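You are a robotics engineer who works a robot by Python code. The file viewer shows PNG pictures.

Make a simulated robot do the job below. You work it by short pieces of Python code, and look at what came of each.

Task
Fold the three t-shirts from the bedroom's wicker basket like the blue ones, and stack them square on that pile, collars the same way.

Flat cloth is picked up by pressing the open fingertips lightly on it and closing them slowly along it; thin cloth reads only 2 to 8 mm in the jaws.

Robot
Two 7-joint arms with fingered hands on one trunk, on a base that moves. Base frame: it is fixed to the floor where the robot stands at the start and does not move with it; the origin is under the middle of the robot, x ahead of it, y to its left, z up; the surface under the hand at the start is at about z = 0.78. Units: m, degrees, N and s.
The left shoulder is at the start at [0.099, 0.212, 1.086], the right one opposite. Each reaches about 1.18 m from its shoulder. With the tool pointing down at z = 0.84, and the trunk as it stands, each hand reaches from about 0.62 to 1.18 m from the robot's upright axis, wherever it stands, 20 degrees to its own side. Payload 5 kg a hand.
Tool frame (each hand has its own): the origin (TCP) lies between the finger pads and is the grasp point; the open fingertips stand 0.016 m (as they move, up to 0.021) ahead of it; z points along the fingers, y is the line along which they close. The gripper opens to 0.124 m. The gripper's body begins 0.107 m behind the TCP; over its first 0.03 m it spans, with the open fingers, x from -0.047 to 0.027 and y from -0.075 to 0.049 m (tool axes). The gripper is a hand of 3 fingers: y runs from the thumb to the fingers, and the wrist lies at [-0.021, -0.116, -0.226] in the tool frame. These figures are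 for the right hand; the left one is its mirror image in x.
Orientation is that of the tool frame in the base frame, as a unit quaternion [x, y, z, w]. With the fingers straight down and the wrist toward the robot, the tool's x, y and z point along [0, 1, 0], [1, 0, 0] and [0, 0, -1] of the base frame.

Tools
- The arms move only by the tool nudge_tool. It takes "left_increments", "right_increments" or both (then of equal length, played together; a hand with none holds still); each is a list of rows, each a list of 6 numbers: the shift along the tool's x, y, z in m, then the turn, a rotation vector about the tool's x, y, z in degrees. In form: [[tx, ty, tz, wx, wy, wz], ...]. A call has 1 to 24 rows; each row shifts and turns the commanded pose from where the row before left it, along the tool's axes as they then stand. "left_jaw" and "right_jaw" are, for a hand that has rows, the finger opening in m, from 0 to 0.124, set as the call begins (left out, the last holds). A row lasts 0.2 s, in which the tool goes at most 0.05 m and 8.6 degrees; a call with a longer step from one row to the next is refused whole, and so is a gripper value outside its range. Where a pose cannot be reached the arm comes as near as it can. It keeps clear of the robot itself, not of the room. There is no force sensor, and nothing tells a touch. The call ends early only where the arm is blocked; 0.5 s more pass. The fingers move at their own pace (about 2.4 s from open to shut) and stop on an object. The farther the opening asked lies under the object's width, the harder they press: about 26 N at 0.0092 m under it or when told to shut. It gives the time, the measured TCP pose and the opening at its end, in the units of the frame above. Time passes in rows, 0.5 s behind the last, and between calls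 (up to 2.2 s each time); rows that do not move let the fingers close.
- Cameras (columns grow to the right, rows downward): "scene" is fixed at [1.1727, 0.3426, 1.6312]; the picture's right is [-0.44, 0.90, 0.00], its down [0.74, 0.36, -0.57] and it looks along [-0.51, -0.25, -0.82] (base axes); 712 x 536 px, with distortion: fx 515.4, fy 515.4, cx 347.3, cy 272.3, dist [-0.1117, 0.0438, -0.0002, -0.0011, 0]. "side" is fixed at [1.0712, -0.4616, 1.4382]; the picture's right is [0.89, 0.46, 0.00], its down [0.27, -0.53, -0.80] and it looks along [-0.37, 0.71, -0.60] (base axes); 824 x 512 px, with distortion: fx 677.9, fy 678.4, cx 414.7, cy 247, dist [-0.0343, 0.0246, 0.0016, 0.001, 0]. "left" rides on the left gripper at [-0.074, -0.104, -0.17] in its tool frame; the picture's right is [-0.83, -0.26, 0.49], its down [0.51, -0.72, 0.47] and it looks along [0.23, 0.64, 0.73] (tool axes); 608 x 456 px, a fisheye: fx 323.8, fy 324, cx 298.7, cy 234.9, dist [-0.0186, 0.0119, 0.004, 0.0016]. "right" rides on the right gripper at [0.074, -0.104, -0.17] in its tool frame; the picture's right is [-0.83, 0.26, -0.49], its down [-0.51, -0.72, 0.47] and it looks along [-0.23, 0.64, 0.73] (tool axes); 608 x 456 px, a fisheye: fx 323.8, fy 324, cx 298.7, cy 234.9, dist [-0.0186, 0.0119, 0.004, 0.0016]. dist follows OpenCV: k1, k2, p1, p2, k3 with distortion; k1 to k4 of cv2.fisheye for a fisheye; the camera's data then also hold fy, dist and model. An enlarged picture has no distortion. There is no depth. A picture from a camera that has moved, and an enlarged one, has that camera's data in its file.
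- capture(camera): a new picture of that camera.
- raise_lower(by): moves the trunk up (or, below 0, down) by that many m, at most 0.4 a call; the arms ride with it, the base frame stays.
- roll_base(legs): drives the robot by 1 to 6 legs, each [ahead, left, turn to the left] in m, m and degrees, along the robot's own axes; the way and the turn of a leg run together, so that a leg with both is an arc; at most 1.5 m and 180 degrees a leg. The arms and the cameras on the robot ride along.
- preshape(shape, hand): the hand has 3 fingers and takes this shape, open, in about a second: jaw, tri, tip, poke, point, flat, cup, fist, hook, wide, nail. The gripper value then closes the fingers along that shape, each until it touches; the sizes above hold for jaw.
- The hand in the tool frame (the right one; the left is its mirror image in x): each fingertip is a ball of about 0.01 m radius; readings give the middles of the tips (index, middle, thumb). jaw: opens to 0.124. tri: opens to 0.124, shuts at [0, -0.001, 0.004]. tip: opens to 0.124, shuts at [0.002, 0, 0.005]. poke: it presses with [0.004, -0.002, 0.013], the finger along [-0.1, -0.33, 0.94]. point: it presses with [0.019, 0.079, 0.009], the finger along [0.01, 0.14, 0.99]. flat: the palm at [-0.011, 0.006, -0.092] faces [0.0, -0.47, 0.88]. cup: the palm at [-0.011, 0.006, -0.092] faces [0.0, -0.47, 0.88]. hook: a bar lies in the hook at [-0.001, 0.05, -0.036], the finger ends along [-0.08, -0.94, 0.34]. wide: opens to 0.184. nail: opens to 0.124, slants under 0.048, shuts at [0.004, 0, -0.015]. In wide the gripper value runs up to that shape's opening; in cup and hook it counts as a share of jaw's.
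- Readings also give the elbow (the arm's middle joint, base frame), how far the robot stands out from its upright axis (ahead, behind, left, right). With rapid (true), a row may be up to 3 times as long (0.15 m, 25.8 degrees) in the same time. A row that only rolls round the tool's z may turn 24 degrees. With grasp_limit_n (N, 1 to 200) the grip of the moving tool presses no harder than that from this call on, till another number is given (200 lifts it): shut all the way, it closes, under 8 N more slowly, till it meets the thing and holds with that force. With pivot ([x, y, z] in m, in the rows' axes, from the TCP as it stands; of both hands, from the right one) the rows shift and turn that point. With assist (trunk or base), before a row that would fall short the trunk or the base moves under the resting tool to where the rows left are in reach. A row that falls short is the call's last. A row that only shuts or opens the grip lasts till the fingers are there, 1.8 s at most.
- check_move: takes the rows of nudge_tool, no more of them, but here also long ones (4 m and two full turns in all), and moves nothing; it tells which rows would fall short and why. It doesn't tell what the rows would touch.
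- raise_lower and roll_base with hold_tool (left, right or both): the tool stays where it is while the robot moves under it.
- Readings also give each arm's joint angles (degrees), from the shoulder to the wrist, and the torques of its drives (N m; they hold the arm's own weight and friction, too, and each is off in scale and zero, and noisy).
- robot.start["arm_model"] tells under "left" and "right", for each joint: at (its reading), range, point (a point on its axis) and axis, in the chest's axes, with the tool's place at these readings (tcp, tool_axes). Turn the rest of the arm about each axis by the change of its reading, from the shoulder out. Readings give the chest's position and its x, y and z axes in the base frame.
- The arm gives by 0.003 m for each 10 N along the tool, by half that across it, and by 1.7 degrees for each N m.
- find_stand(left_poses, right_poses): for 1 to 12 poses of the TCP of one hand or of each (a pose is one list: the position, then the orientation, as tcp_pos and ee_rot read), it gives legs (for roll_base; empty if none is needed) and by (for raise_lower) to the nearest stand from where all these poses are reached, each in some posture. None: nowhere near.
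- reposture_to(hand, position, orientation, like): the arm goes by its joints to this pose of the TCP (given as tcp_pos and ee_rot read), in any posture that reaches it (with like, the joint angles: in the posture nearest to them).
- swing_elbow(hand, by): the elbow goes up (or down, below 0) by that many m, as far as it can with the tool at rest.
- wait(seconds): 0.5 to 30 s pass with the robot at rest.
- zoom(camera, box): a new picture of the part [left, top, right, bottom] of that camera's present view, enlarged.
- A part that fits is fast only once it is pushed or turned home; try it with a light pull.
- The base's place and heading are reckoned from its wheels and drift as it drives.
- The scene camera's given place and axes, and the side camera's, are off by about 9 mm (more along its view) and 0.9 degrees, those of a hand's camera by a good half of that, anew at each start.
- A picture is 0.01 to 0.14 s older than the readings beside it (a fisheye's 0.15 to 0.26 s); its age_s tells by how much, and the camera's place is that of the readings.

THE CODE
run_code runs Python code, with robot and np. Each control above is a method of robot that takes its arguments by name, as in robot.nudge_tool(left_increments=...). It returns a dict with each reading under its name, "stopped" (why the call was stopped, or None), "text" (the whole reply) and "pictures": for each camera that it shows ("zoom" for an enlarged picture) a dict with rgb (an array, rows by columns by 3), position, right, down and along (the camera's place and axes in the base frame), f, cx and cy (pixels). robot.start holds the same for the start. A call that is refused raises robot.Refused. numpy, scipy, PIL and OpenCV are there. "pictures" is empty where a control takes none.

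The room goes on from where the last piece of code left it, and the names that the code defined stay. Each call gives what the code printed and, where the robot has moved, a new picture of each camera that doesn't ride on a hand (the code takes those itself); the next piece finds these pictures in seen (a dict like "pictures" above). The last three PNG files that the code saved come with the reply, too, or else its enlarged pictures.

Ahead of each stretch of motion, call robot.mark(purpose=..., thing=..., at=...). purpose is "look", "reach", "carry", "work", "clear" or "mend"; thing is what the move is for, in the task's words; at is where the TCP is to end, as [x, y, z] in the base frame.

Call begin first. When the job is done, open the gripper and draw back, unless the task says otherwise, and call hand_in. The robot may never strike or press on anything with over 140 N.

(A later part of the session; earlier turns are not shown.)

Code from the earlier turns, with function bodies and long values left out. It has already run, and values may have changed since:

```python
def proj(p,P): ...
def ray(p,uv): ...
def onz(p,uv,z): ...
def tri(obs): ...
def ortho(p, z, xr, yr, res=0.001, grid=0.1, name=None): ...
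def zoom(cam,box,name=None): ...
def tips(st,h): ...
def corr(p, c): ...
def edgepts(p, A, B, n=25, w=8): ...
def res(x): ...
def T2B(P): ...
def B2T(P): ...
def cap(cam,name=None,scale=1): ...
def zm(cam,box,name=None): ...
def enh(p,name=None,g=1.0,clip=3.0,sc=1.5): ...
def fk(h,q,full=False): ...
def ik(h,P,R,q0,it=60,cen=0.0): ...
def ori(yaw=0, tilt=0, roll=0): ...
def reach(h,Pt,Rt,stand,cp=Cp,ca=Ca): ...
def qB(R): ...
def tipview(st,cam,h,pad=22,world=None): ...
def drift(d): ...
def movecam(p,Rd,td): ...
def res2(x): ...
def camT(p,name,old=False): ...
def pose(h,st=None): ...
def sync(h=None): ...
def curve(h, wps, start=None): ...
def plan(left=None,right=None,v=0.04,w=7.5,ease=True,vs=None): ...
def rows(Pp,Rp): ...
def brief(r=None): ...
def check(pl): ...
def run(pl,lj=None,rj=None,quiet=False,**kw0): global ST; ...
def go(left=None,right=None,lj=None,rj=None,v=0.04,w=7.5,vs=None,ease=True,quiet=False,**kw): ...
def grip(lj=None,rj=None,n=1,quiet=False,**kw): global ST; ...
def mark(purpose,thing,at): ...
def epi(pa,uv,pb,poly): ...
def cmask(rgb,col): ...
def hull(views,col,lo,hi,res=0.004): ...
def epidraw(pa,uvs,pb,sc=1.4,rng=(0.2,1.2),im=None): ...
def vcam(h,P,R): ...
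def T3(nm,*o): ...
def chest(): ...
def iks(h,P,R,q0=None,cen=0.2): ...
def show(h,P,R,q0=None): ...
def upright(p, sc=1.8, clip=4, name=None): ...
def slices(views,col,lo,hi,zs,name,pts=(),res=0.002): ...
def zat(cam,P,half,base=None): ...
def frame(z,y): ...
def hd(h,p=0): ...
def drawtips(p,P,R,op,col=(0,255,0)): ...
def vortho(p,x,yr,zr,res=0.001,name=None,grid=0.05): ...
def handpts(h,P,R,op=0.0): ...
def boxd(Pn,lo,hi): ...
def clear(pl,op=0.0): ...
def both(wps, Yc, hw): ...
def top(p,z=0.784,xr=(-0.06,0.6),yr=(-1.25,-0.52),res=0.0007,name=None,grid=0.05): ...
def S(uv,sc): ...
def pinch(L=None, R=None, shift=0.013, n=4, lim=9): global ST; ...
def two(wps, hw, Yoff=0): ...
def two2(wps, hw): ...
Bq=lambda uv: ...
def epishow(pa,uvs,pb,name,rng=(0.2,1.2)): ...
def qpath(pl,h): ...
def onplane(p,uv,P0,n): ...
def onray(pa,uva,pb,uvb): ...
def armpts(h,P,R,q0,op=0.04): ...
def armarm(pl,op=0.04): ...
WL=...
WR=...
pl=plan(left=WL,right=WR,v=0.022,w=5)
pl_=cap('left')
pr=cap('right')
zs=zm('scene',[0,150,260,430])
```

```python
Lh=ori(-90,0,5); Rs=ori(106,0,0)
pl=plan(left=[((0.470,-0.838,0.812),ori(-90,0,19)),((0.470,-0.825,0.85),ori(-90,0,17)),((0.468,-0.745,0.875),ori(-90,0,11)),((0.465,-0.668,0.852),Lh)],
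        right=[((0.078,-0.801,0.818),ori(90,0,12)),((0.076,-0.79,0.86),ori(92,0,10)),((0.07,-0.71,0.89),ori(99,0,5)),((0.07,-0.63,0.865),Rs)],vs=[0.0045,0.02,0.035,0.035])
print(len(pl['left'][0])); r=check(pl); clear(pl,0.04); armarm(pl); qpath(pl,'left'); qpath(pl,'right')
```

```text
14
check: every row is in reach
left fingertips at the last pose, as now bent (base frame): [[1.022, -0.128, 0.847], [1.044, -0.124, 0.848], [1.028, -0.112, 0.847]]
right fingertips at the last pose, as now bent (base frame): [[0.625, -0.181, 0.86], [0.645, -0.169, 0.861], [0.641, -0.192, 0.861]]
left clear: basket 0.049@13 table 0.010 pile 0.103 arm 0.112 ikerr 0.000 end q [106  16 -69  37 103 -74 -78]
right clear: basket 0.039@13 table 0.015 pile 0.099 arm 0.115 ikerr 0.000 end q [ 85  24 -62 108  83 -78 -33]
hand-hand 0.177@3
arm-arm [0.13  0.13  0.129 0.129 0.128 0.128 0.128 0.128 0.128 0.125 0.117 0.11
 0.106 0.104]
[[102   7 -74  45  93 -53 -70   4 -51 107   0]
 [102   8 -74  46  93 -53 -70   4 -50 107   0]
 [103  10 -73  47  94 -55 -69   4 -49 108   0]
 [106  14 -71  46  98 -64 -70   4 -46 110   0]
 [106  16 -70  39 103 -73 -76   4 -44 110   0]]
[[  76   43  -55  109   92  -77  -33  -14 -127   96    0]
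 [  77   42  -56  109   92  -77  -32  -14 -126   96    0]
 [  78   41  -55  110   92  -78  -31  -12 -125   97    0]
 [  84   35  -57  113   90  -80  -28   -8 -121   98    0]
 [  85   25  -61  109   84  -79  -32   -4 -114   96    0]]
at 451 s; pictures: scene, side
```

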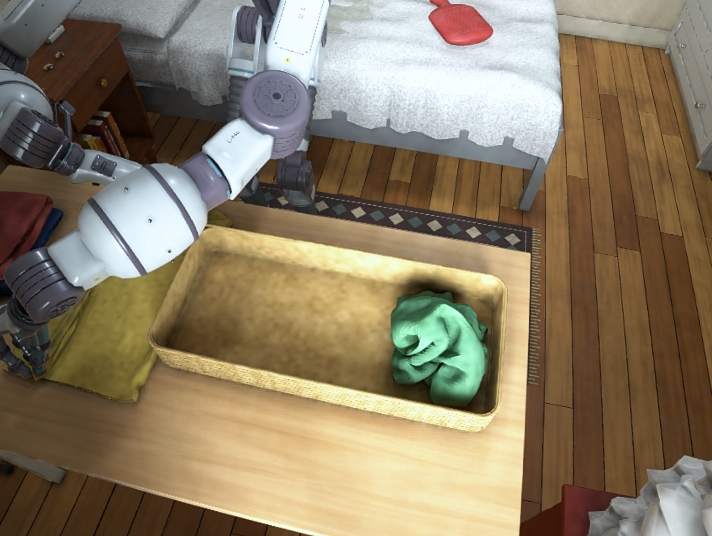

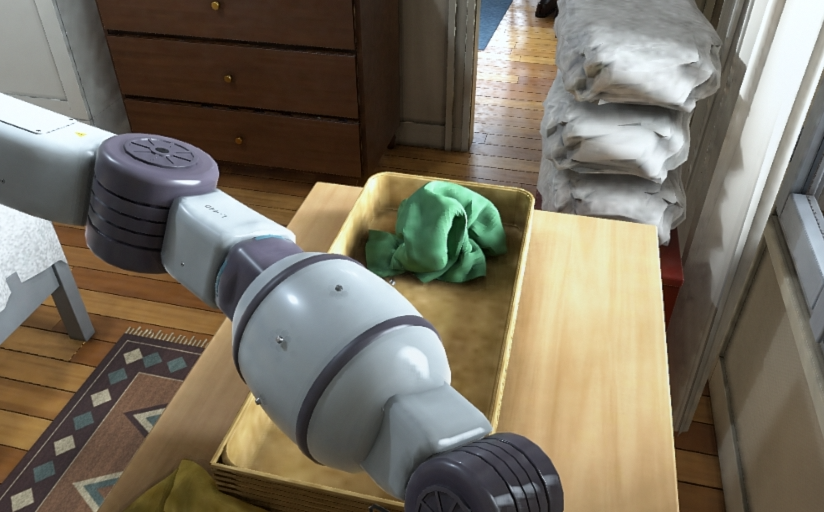

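```python
mark('reach','yellow t-shirt left hem corner and sleeve',(0.465,-0.668,0.852))
run(pl,lj=0.04,rj=0.04)
pl_=cap('left'); pr=cap('right'); top(pl_,0.787,(0.25,0.53),(-0.97,-0.6),res=0.0004,name='b.png'); top(pr,0.79,(-0.05,0.25),(-0.85,-0.53),res=0.0004,name='c.png');
zs=zm('scene',[0,150,260,430]); top(zs,0.788,(-0.08,0.56),(-1.12,-0.56),res=0.0006,name='a.png');
```

```text
t=454.5 stop=None
 left p=[ 0.4639 -0.667   0.8503] err=[-1.1  1.  -1.7] 0.3deg open=0.0380 q=[106  16 -70  38 104 -74 -78] el=[ 0.04 -0.44  1.1 ]
 right p=[ 0.0656 -0.6311  0.8683] err=[-4.4 -1.1  3.3] 0.3deg open=0.0388 q=[ 85  24 -62 109  82 -79 -32] el=[-0.04 -1.13  0.96]
at 455 s; pictures: scene, side, b.png, c.png, a.png
```

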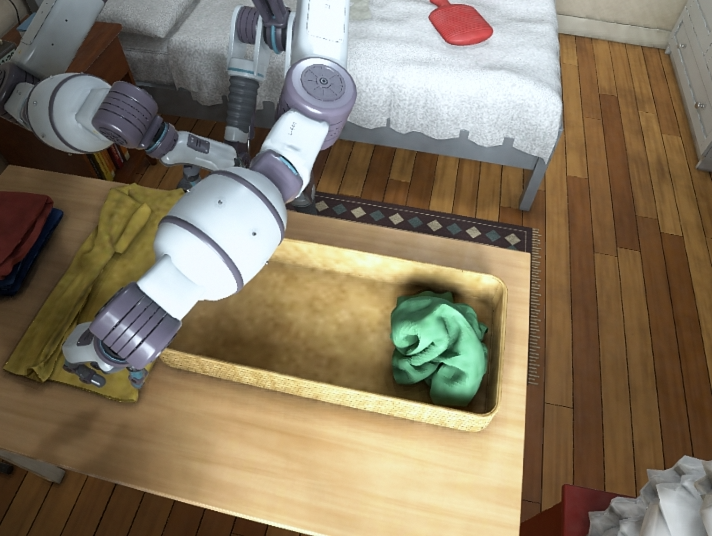

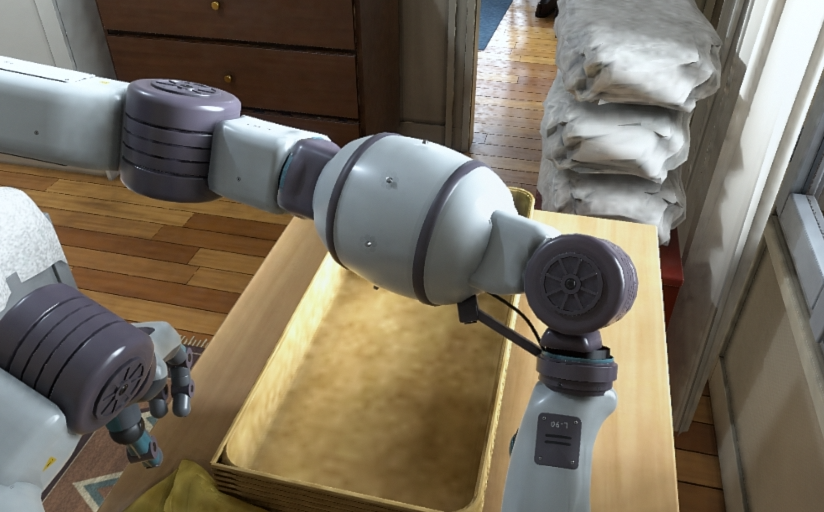

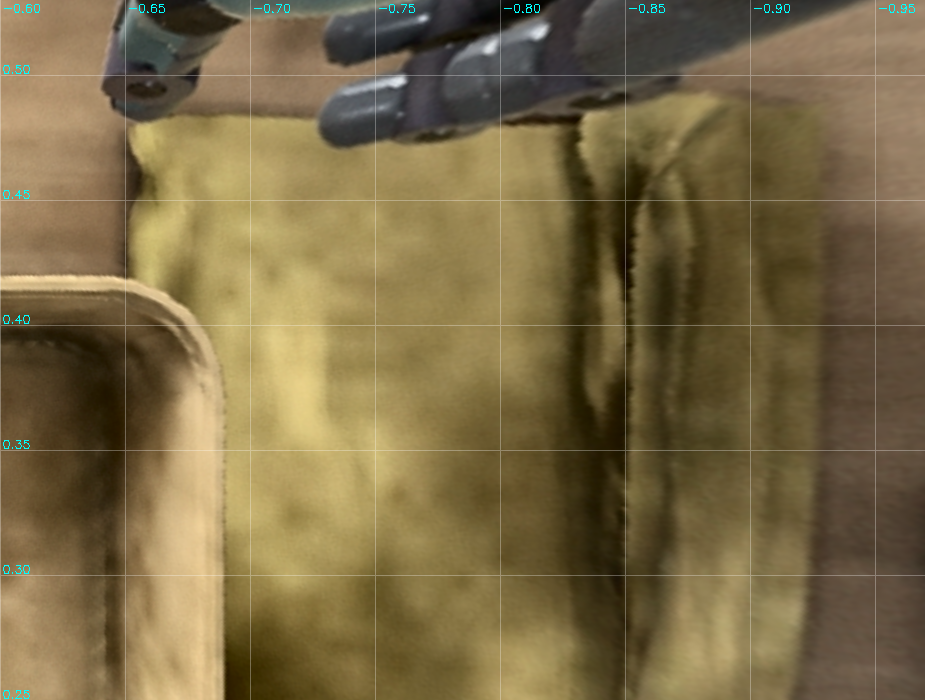

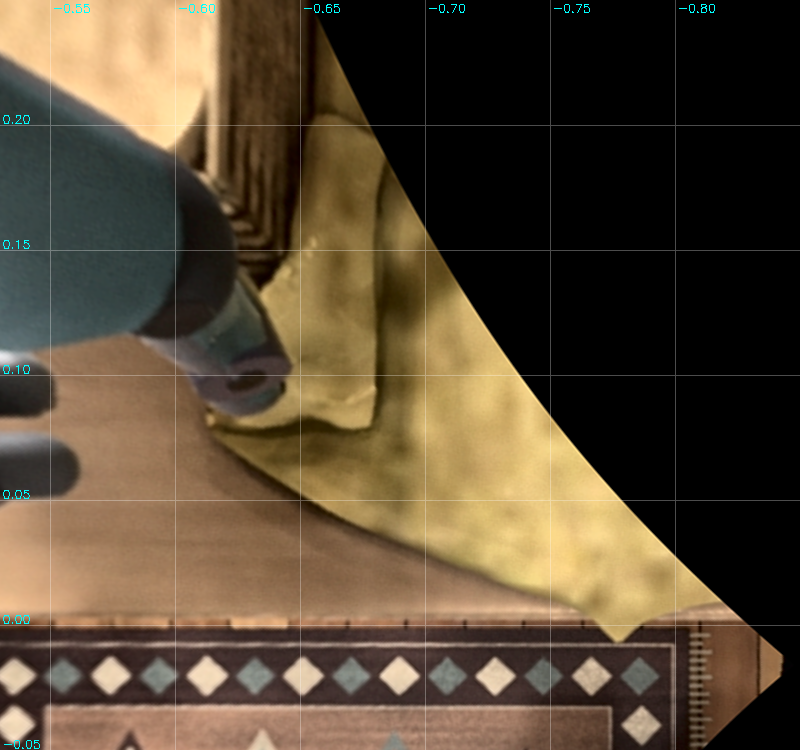

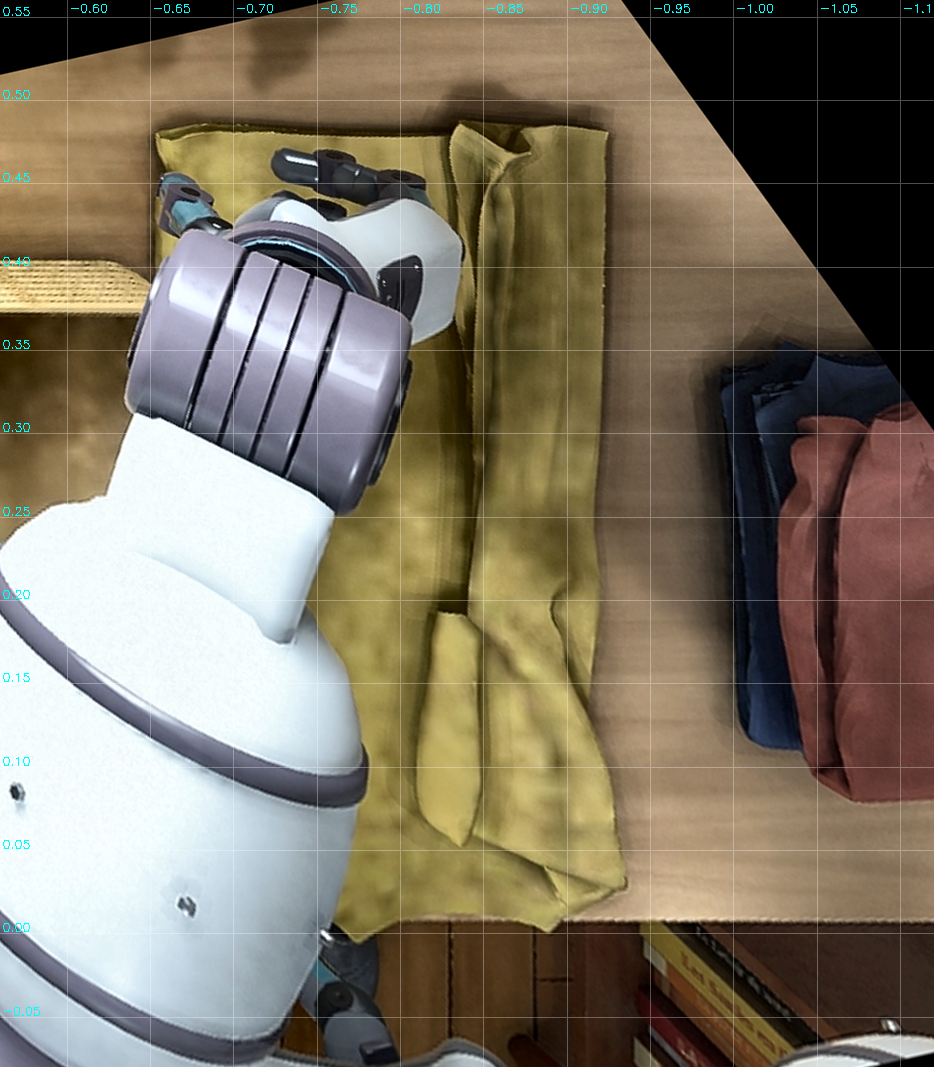

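```python
pl=plan(left=[((0.465,-0.662,0.82),Lh),((0.465,-0.661,0.7975),Lh)],right=[((0.082,-0.626,0.83),Rs),((0.086,-0.625,0.7955),Rs)],vs=[0.025,0.014])
clear(pl,0.04)
mark('reach','yellow t-shirt left hem corner and sleeve',(0.465,-0.661,0.7975))
run(pl)
pinch(L=0.011,R=-0.008,n=4,lim=9)
enh(zat('left',(0.465,-0.67,0.79),0.06),'b.png',sc=1.3); enh(zat('right',(0.085,-0.635,0.79),0.06),'c.png',sc=1.3);
```

```text
left clear: basket 0.042@6 table 0.001 pile 0.274 arm 0.107 ikerr 0.000 end q [103  14 -70  32 104 -72 -83]
right clear: basket 0.017@6 table 0.000 pile 0.207 arm 0.092 ikerr 0.000 end q [ 82  23 -64 103  80 -75 -39]
hand-hand 0.216@6
t=456.2 stop=None
 left p=[ 0.4634 -0.6631  0.7973] err=[-1.6 -2.1 -0.2] 0.4deg open=0.0382 q=[103  14 -68  32 103 -72 -83] el=[ 0.04 -0.45  1.08]
 right p=[ 0.0832 -0.626   0.7994] err=[-2.8 -1.   3.9] 0.3deg open=0.0399 q=[ 82  23 -65 104  80 -75 -38] el=[-0.06 -1.12  0.94]
t=457.9 stop=None
 left p=[ 0.4633 -0.6736  0.7984] err=[-1.7 -1.6  0.9] 0.4deg open=0.0001 q=[103  13 -68  32 102 -72 -82] el=[ 0.03 -0.46  1.08]
 right p=[ 0.084  -0.6327  0.7983] err=[-4.2  0.   2.8] 0.3deg open=0.0008 q=[ 82  24 -64 104  80 -75 -39] el=[-0.06 -1.13  0.93]
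at 459 s; pictures: scene, side, b.png, c.png
```

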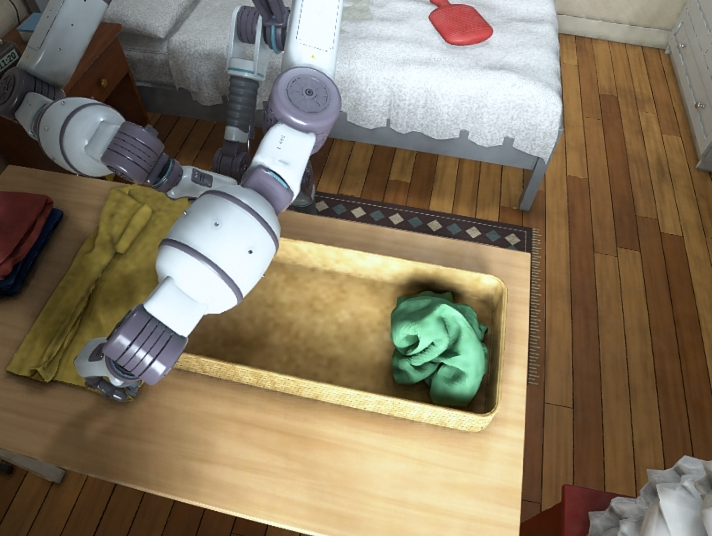

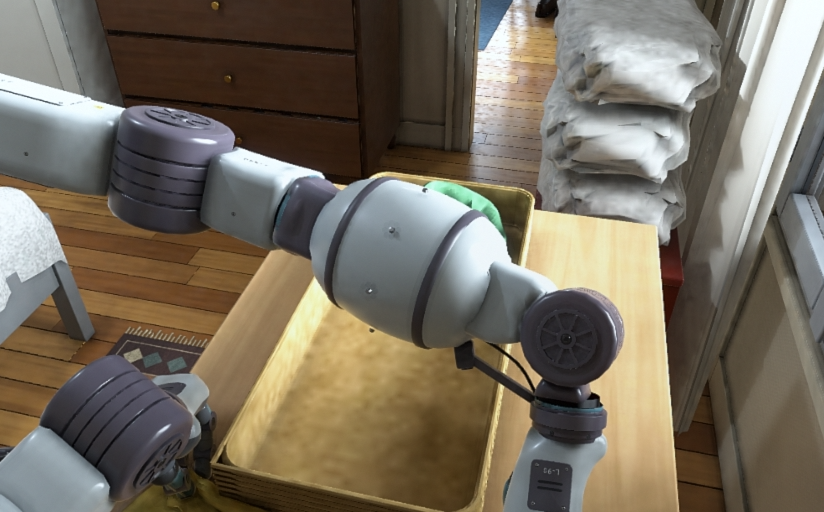

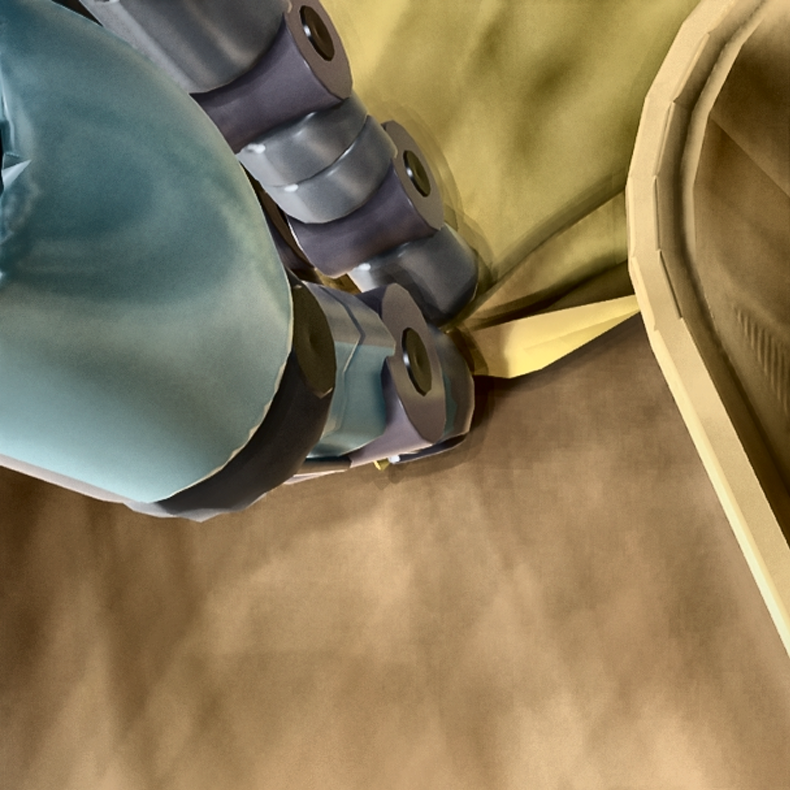

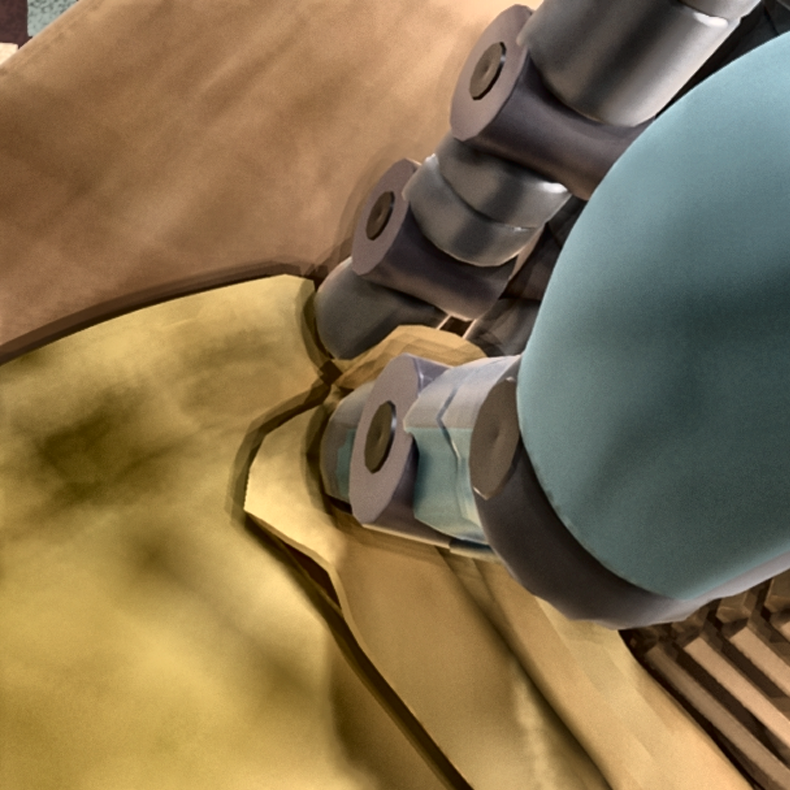

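```python
WL=[((0.466,-0.686,0.836),ori(-90,0,7)),((0.468,-0.738,0.856),ori(-90,0,10)),((0.470,-0.782,0.841),ori(-90,0,13)),((0.471,-0.801,0.808),ori(-90,0,14))]
WR=[((0.086,-0.652,0.861),ori(102,0,1)),((0.084,-0.742,0.901),ori(94,0,4)),((0.083,-0.826,0.873),ori(87,0,8)),((0.084,-0.857,0.822),ori(84,0,10))]
pl=plan(left=WL,right=WR,v=0.022,w=5); clear(pl); armarm(pl,0)
mark('work','yellow t-shirt, left side fold',(0.471,-0.801,0.808))
go(left=WL[:2],right=WR[:2],v=0.024,w=5)
pl_=cap('left'); pr=cap('right'); enh(pl_,'b.png',sc=1.5); enh(pr,'c.png',sc=1.5);
```

```text
left clear: basket 0.042@0 table 0.001 pile 0.161 arm 0.107 ikerr 0.000 end q [102   9 -71  41  96 -60 -74]
right clear: basket 0.013@2 table 0.000 pile 0.087 arm 0.097 ikerr 0.000 end q [ 75  48 -52 112  91 -74 -31]
hand-hand 0.213@0
arm-arm [0.104 0.101 0.096 0.094 0.095 0.099 0.107 0.118 0.13  0.139 0.15  0.161
 0.172 0.179 0.186 0.19  0.192]
t=461.0 stop=None
 left p=[ 0.4672 -0.7391  0.8567] err=[-0.8 -1.1  0.7] 0.2deg open=0.0001 q=[105  14 -70  44  99 -67 -73] el=[ 0.04 -0.45  1.09]
 right p=[ 0.0813 -0.7432  0.9016] err=[-2.7 -1.2  0.6] 0.3deg open=0.0000 q=[ 84  36 -56 114  88 -79 -26] el=[-0.08 -1.22  0.99]
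at 461 s; pictures: scene, side, b.png, c.png
```

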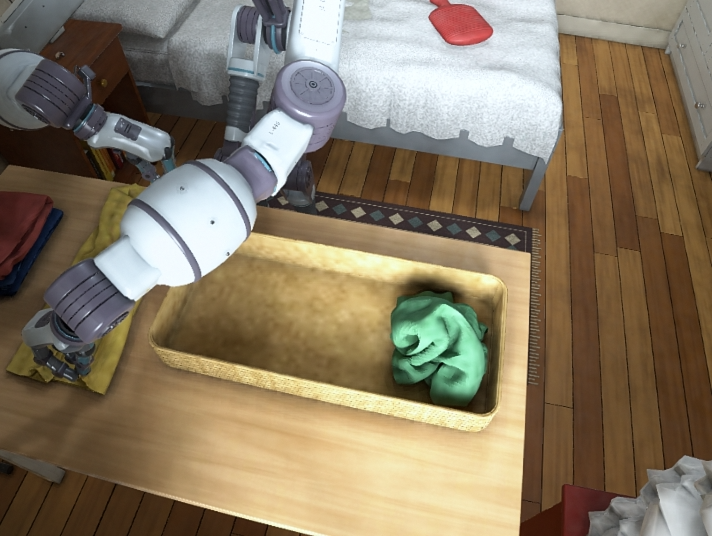

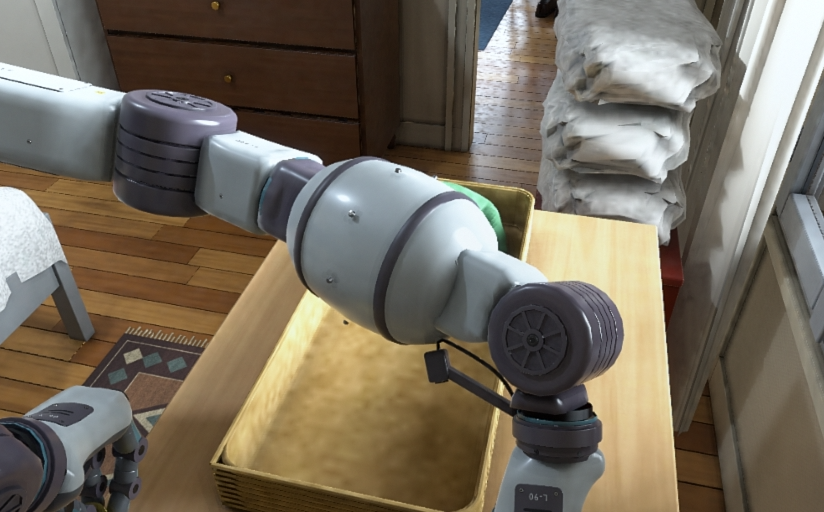

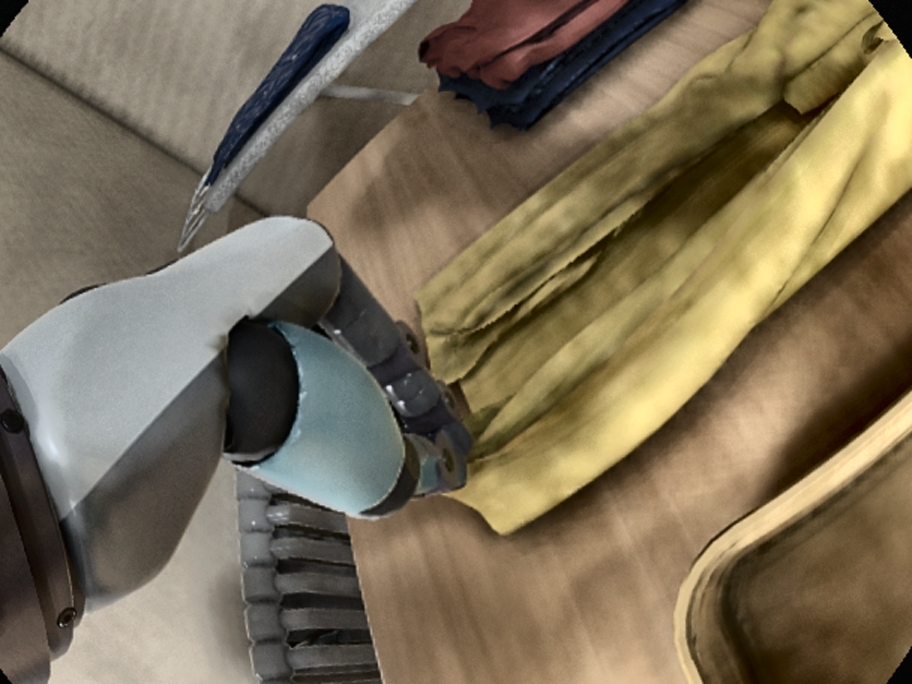

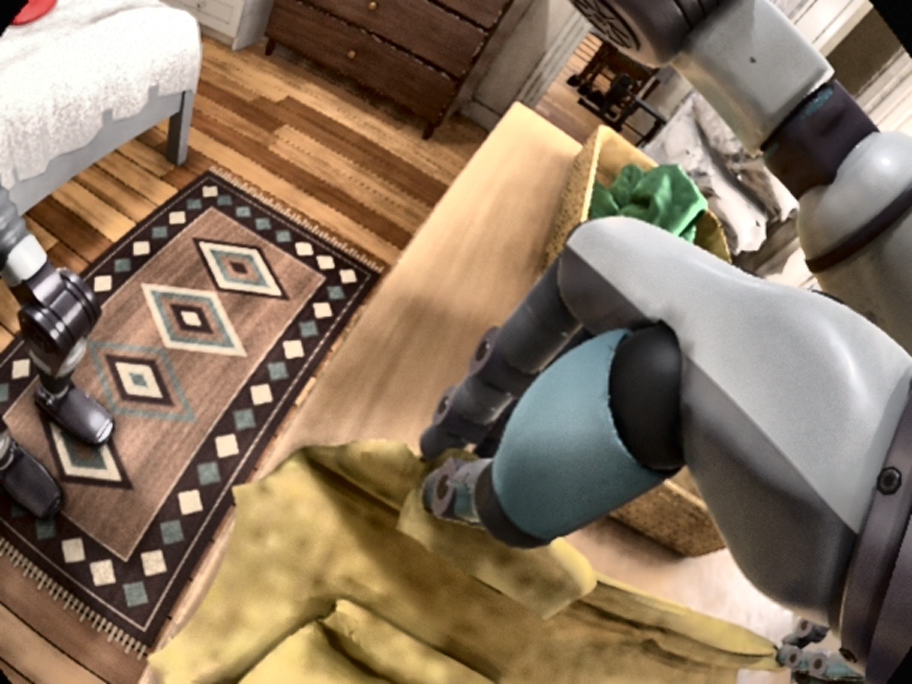

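```python
top(pl_,0.787,(0.0,0.53),(-0.97,-0.62),res=0.0005,name='b.png'); top(pr,0.788,(-0.05,0.25),(-0.95,-0.62),res=0.0004,name='c.png');
```

```text
at 461 s; pictures: b.png, c.png
```

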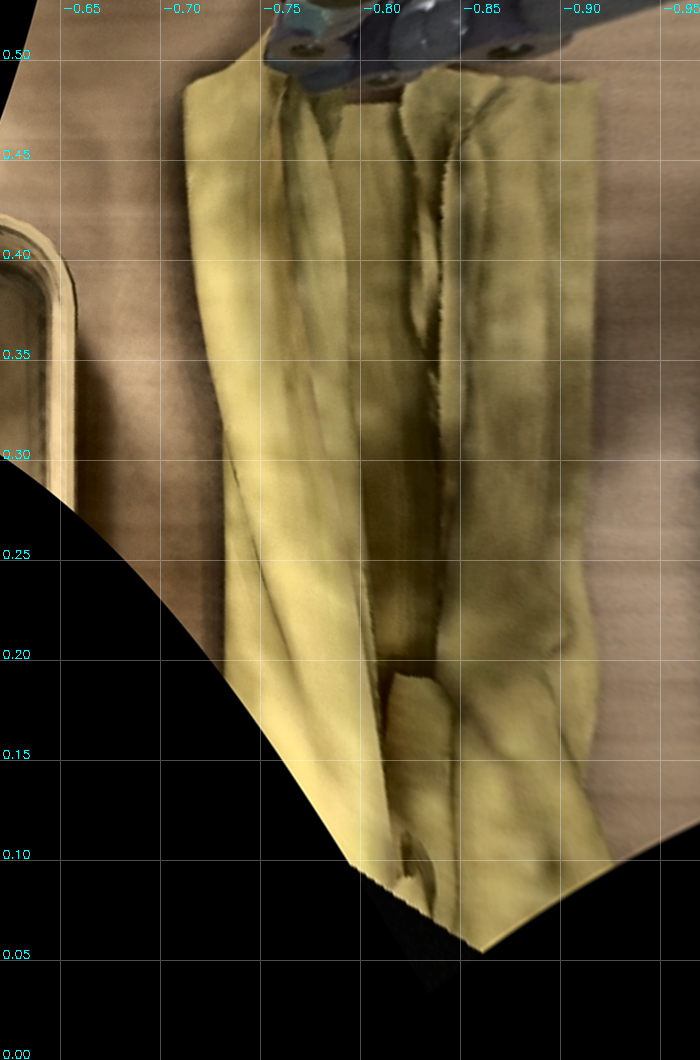

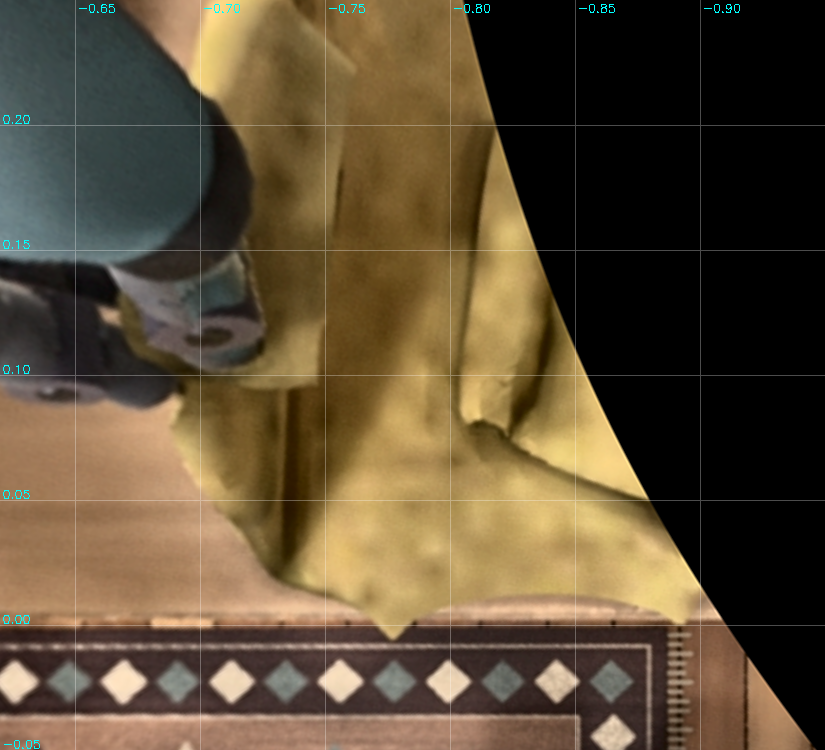

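```python
WL[2]=((0.470,-0.788,0.843),ori(-90,0,13)); WL[3]=((0.471,-0.811,0.809),ori(-90,0,14))
go(left=WL[2:],right=WR[2:],v=0.02,w=5)
pl_=cap('left'); pr=cap('right'); top(pl_,0.789,(0.1,0.53),(-0.98,-0.66),res=0.0005,name='b.png'); top(pr,0.789,(-0.05,0.35),(-1.0,-0.66),res=0.0005,name='c.png');
zs=zm('scene',[0,150,260,430]); top(zs,0.789,(-0.08,0.56),(-1.12,-0.56),res=0.0006,name='a.png');
```

```text
t=463.5 stop=None
 left p=[ 0.4694 -0.8111  0.8089] err=[-1.6 -0.1 -0.1] 0.3deg open=0.0001 q=[102   8 -71  41  96 -59 -73] el=[ 0.04 -0.5   1.07]
 right p=[ 0.08   -0.8591  0.8249] err=[-4.  -2.1  2.9] 0.1deg open=0.0000 q=[ 74  48 -52 112  91 -74 -31] el=[-0.17 -1.3   0.98]
at 464 s; pictures: scene, side, b.png, c.png, a.png
```

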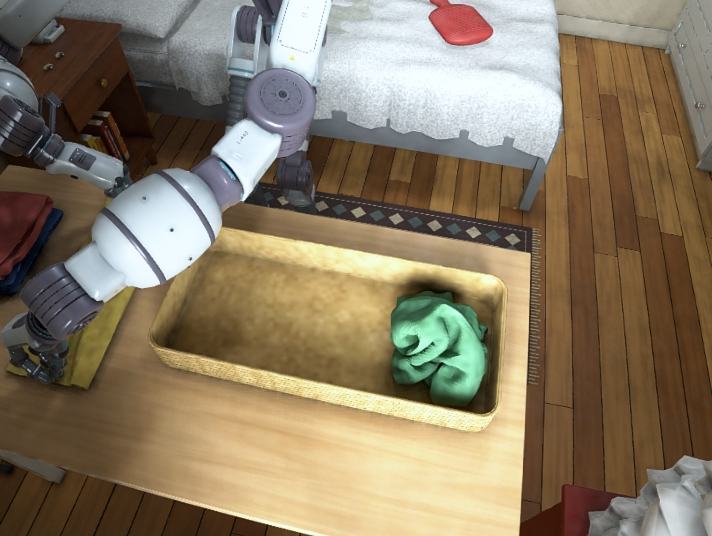

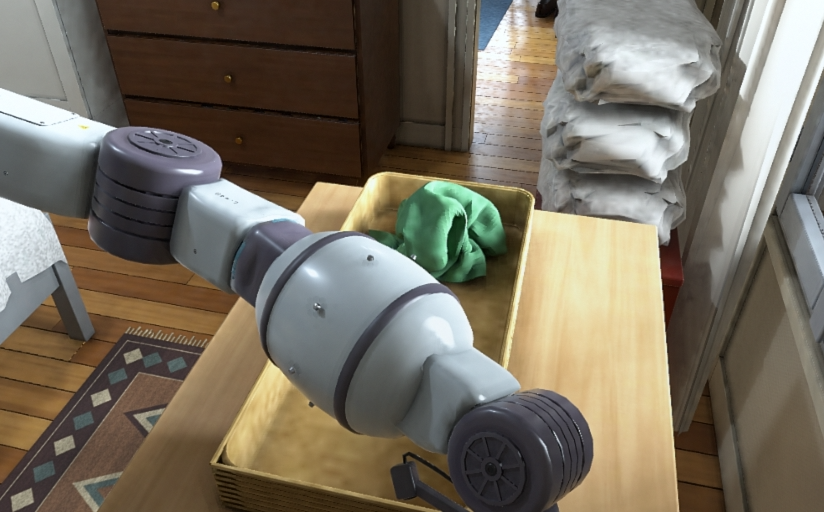

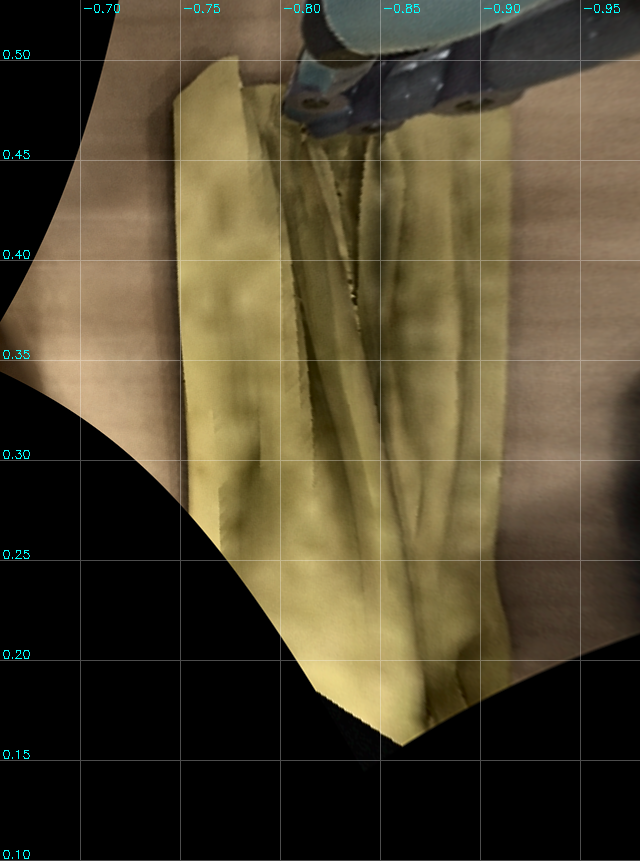

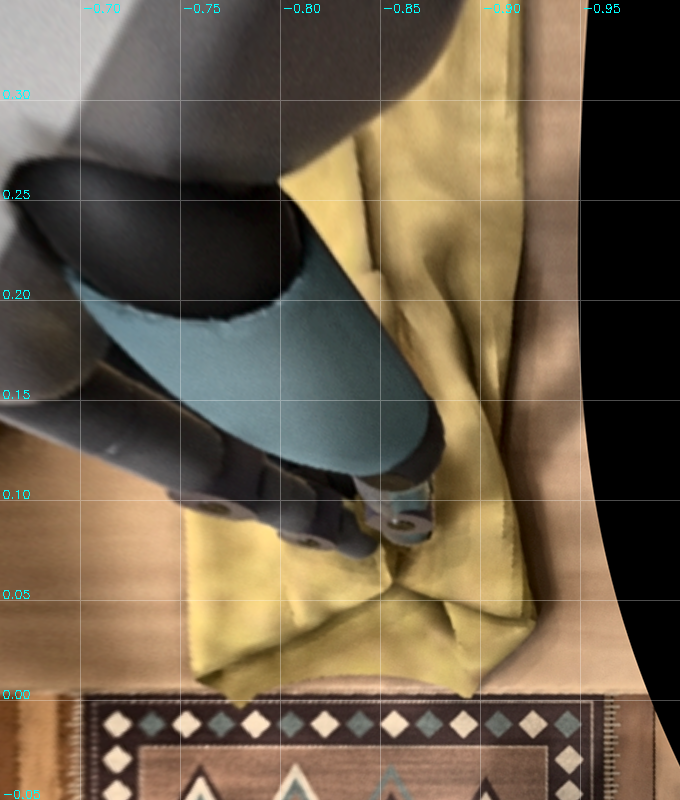

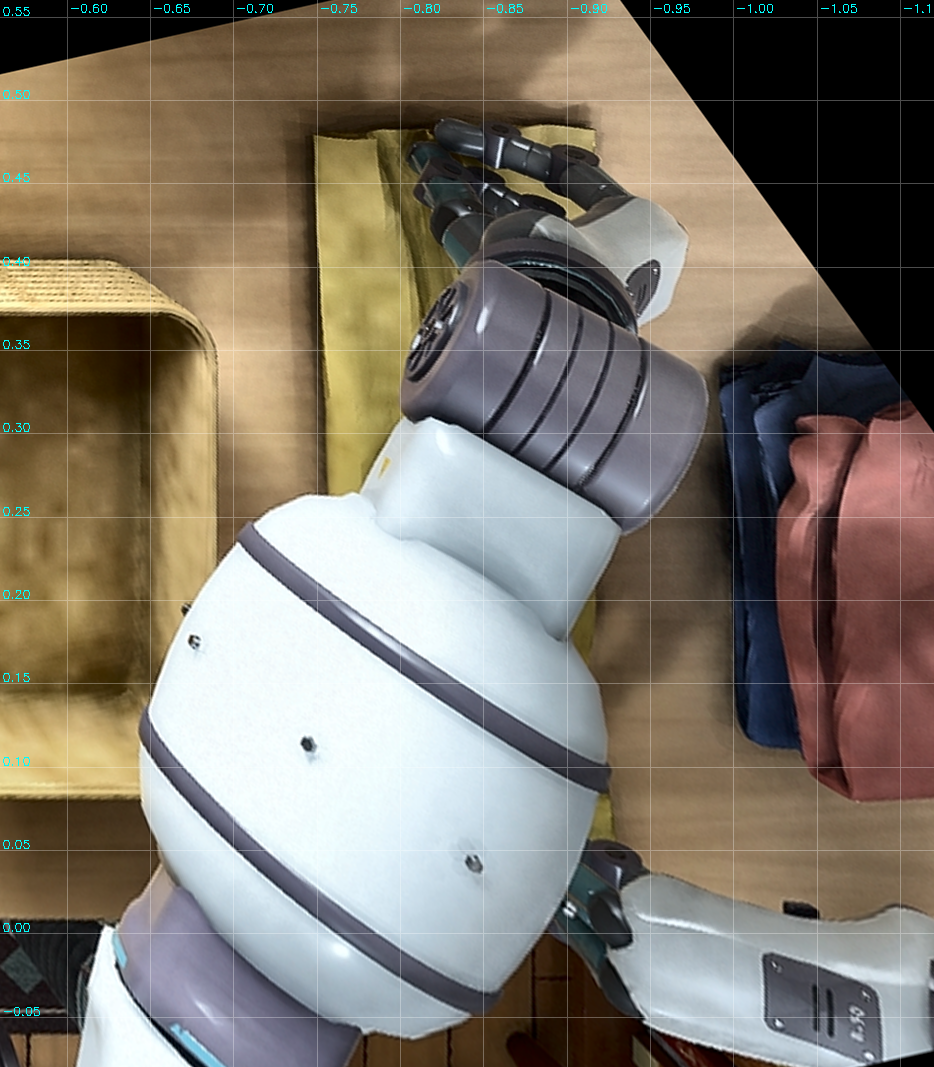

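```python
mark('mend','yellow t-shirt, left side fold too deep',(0.471,-0.779,0.809))
go(left=[((0.470,-0.785,0.84),ori(-90,0,13)),((0.470,-0.755,0.852),ori(-90,0,12)),((0.471,-0.767,0.832),ori(-90,0,13)),((0.471,-0.779,0.809),ori(-90,0,13))],
   right=[((0.083,-0.828,0.868),ori(86,0,9)),((0.082,-0.78,0.888),ori(88,0,7)),((0.083,-0.806,0.86),ori(86,0,9)),((0.084,-0.827,0.822),ori(84,0,10))],v=0.018,w=5)
pl_=cap('left'); pr=cap('right'); top(pl_,0.789,(0.1,0.53),(-0.98,-0.66),res=0.0005,name='b.png'); top(pr,0.789,(-0.05,0.35),(-1.0,-0.66),res=0.0005,name='c.png');
zs=zm('scene',[0,150,260,430]); top(zs,0.789,(-0.08,0.56),(-1.12,-0.56),res=0.0006,name='a.png');
```

```text
t=466.3 stop=None
 left p=[ 0.4709 -0.7809  0.8091] err=[-0.1 -1.9  0.1] 0.3deg open=0.0001 q=[102  10 -70  41  97 -62 -75] el=[ 0.04 -0.49  1.07]
 right p=[ 0.0802 -0.8291  0.8242] err=[-3.8 -2.1  2.2] 0.1deg open=0.0000 q=[ 75  46 -54 112  89 -74 -28] el=[-0.15 -1.28  0.97]
at 466 s; pictures: scene, side, b.png, c.png, a.png
```

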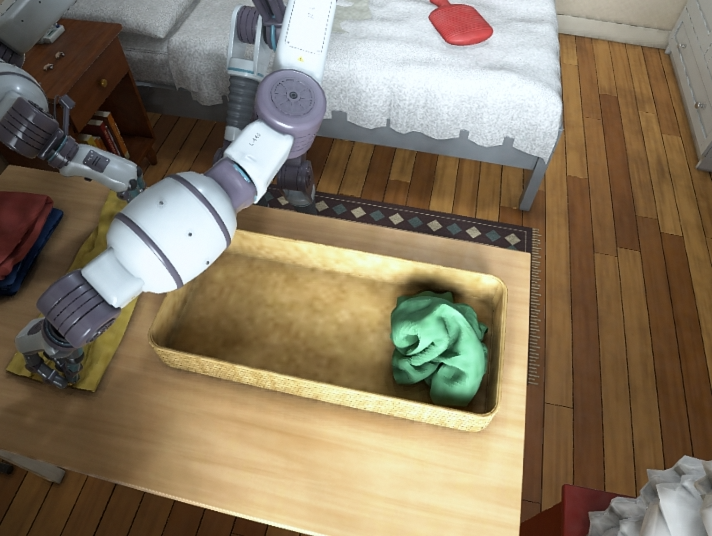

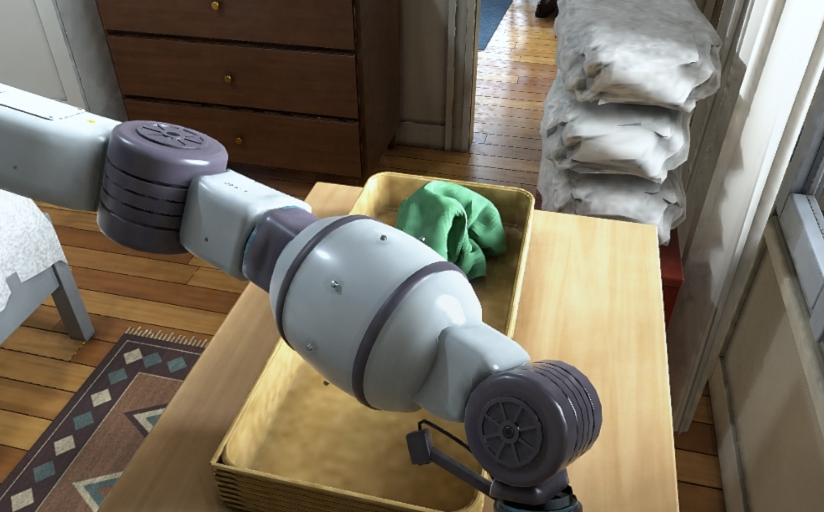

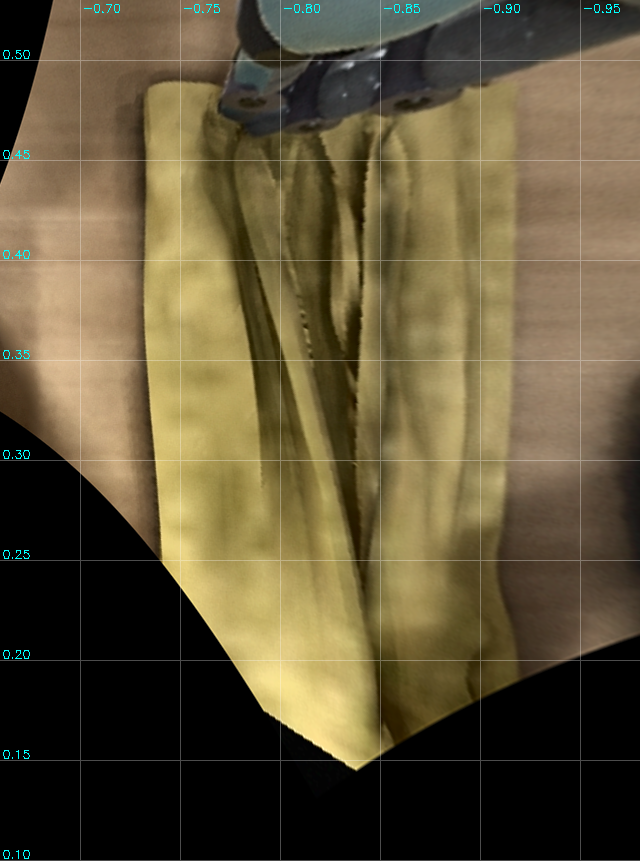

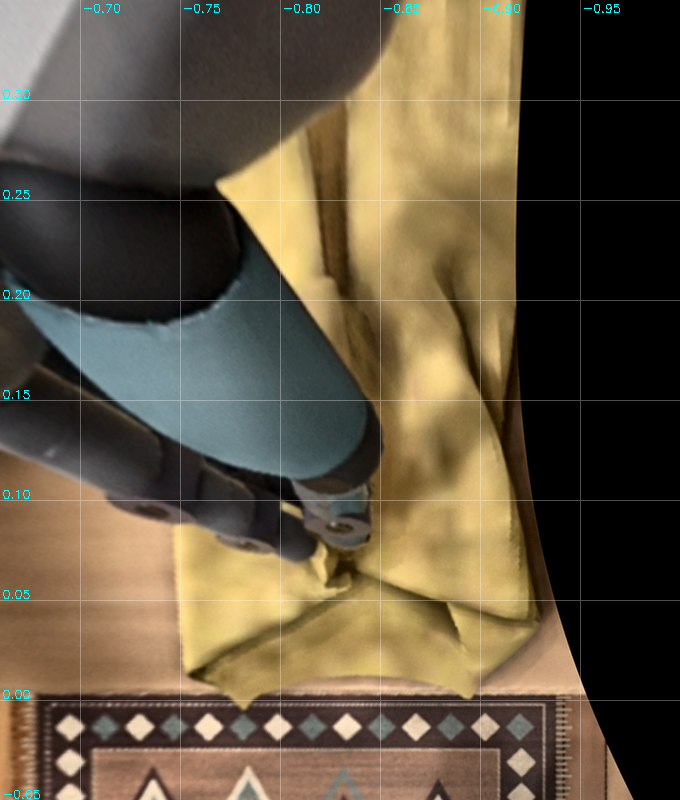

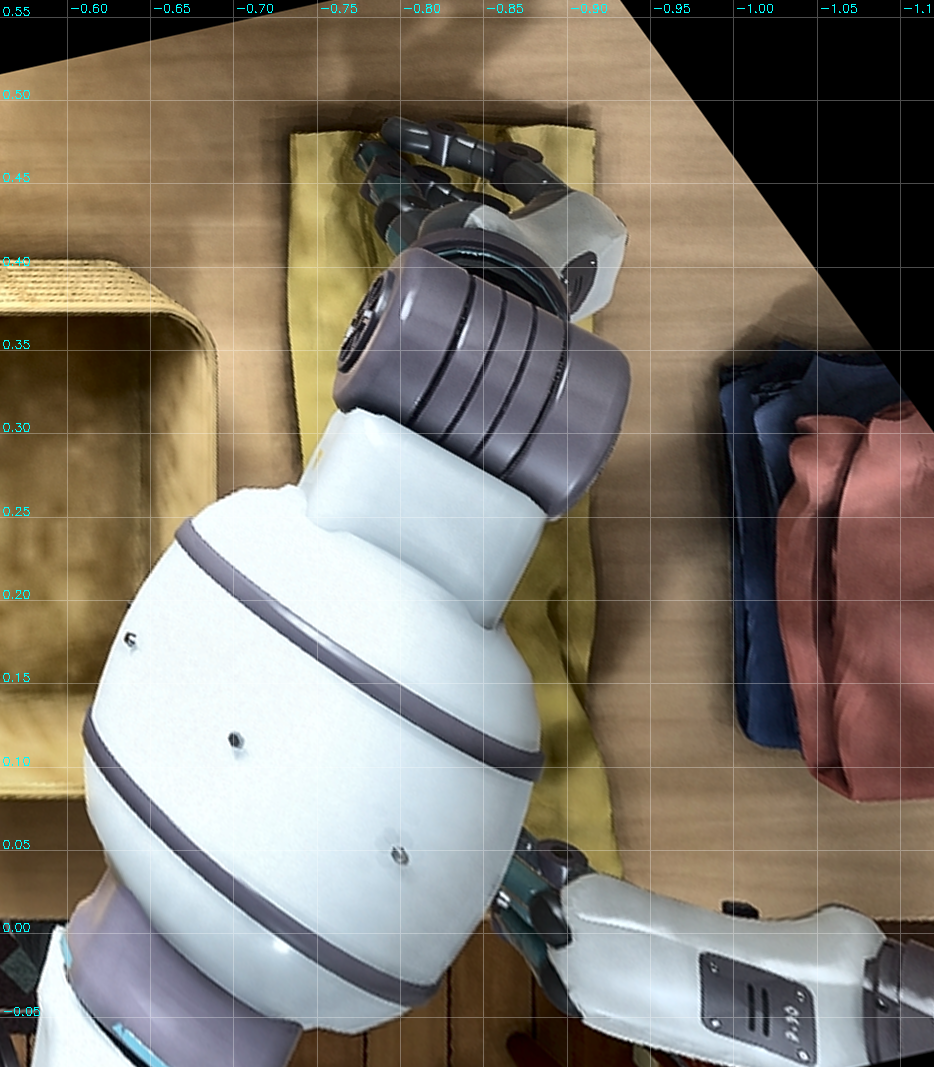

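```python
Lh=ori(-28,6,-6); Rs=ori(28,6,6)
pl=plan(left=[((0.471,-0.792,0.813),ori(-90,0,13)),((0.468,-0.797,0.855),ori(-88,0,12)),((0.36,-0.78,0.905),ori(-70,2,6)),((0.15,-0.765,0.905),ori(-42,5,-3)),((0.03,-0.76,0.855),Lh)],
        right=[((0.084,-0.839,0.826),ori(84,0,10)),((0.082,-0.846,0.868),ori(82,0,10)),((0.07,-0.875,0.89),ori(64,2,9)),((0.052,-0.905,0.885),ori(42,5,7)),((0.04,-0.915,0.855),Rs)],vs=[0.0035,0.02,0.04,0.042,0.038])
print(len(pl['left'][0])); r=check(pl); clear(pl,0.04); armarm(pl); qpath(pl,'left'); qpath(pl,'right')
```

```text
21
check: every row is in reach
left fingertips at the last pose, as now bent (base frame): [[0.63, -0.326, 0.851], [0.638, -0.305, 0.848], [0.622, -0.317, 0.85]]
right fingertips at the last pose, as now bent (base frame): [[0.67, -0.456, 0.853], [0.686, -0.475, 0.851], [0.661, -0.476, 0.851]]
left clear: basket 0.078@0 table 0.012 pile 0.155 arm 0.110 ikerr 0.000 end q [ 88  46 -79 139  30 -73  67]
right clear: basket 0.105@0 table 0.024 pile 0.070 arm 0.151 ikerr 0.000 end q [ 57  67 -44 139  45 -58  41]
hand-hand 0.069@18
arm-arm [0.182 0.182 0.182 0.182 0.183 0.183 0.183 0.187 0.203 0.181 0.163 0.149
 0.135 0.128 0.103 0.086 0.079 0.071 0.069 0.073 0.077]
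[[102  11 -70  41  97 -61 -75   4 -48 107   0]
 [102  10 -70  41  97 -61 -74   4 -49 107   0]
 [103  10 -71  43  96 -62 -71   4 -49 108   0]
 [105  21 -74  67  90 -58 -41   3 -40 110   0]
 [104  35 -78  96  75 -54  -1  -2 -29 110   0]
 [100  43 -78 119  56 -59  35  -6 -24 108   0]
 [ 92  46 -78 134  38 -69  59 -10 -22 104   0]]
[[  75   46  -54  112   89  -73  -28  -15 -128   97    0]
 [  75   46  -54  112   89  -74  -29  -16 -129   97    0]
 [  76   48  -52  113   91  -74  -27  -16 -129   98    0]
 [  75   54  -49  120   88  -70  -14  -19 -133  101    0]
 [  71   60  -46  127   79  -62    1  -23 -136  102    0]
 [  66   65  -45  133   67  -57   18  -27 -138  104    0]
 [  60   67  -44  138   51  -57   35  -29 -139  104    0]]
at 466 s; pictures: scene, side
```

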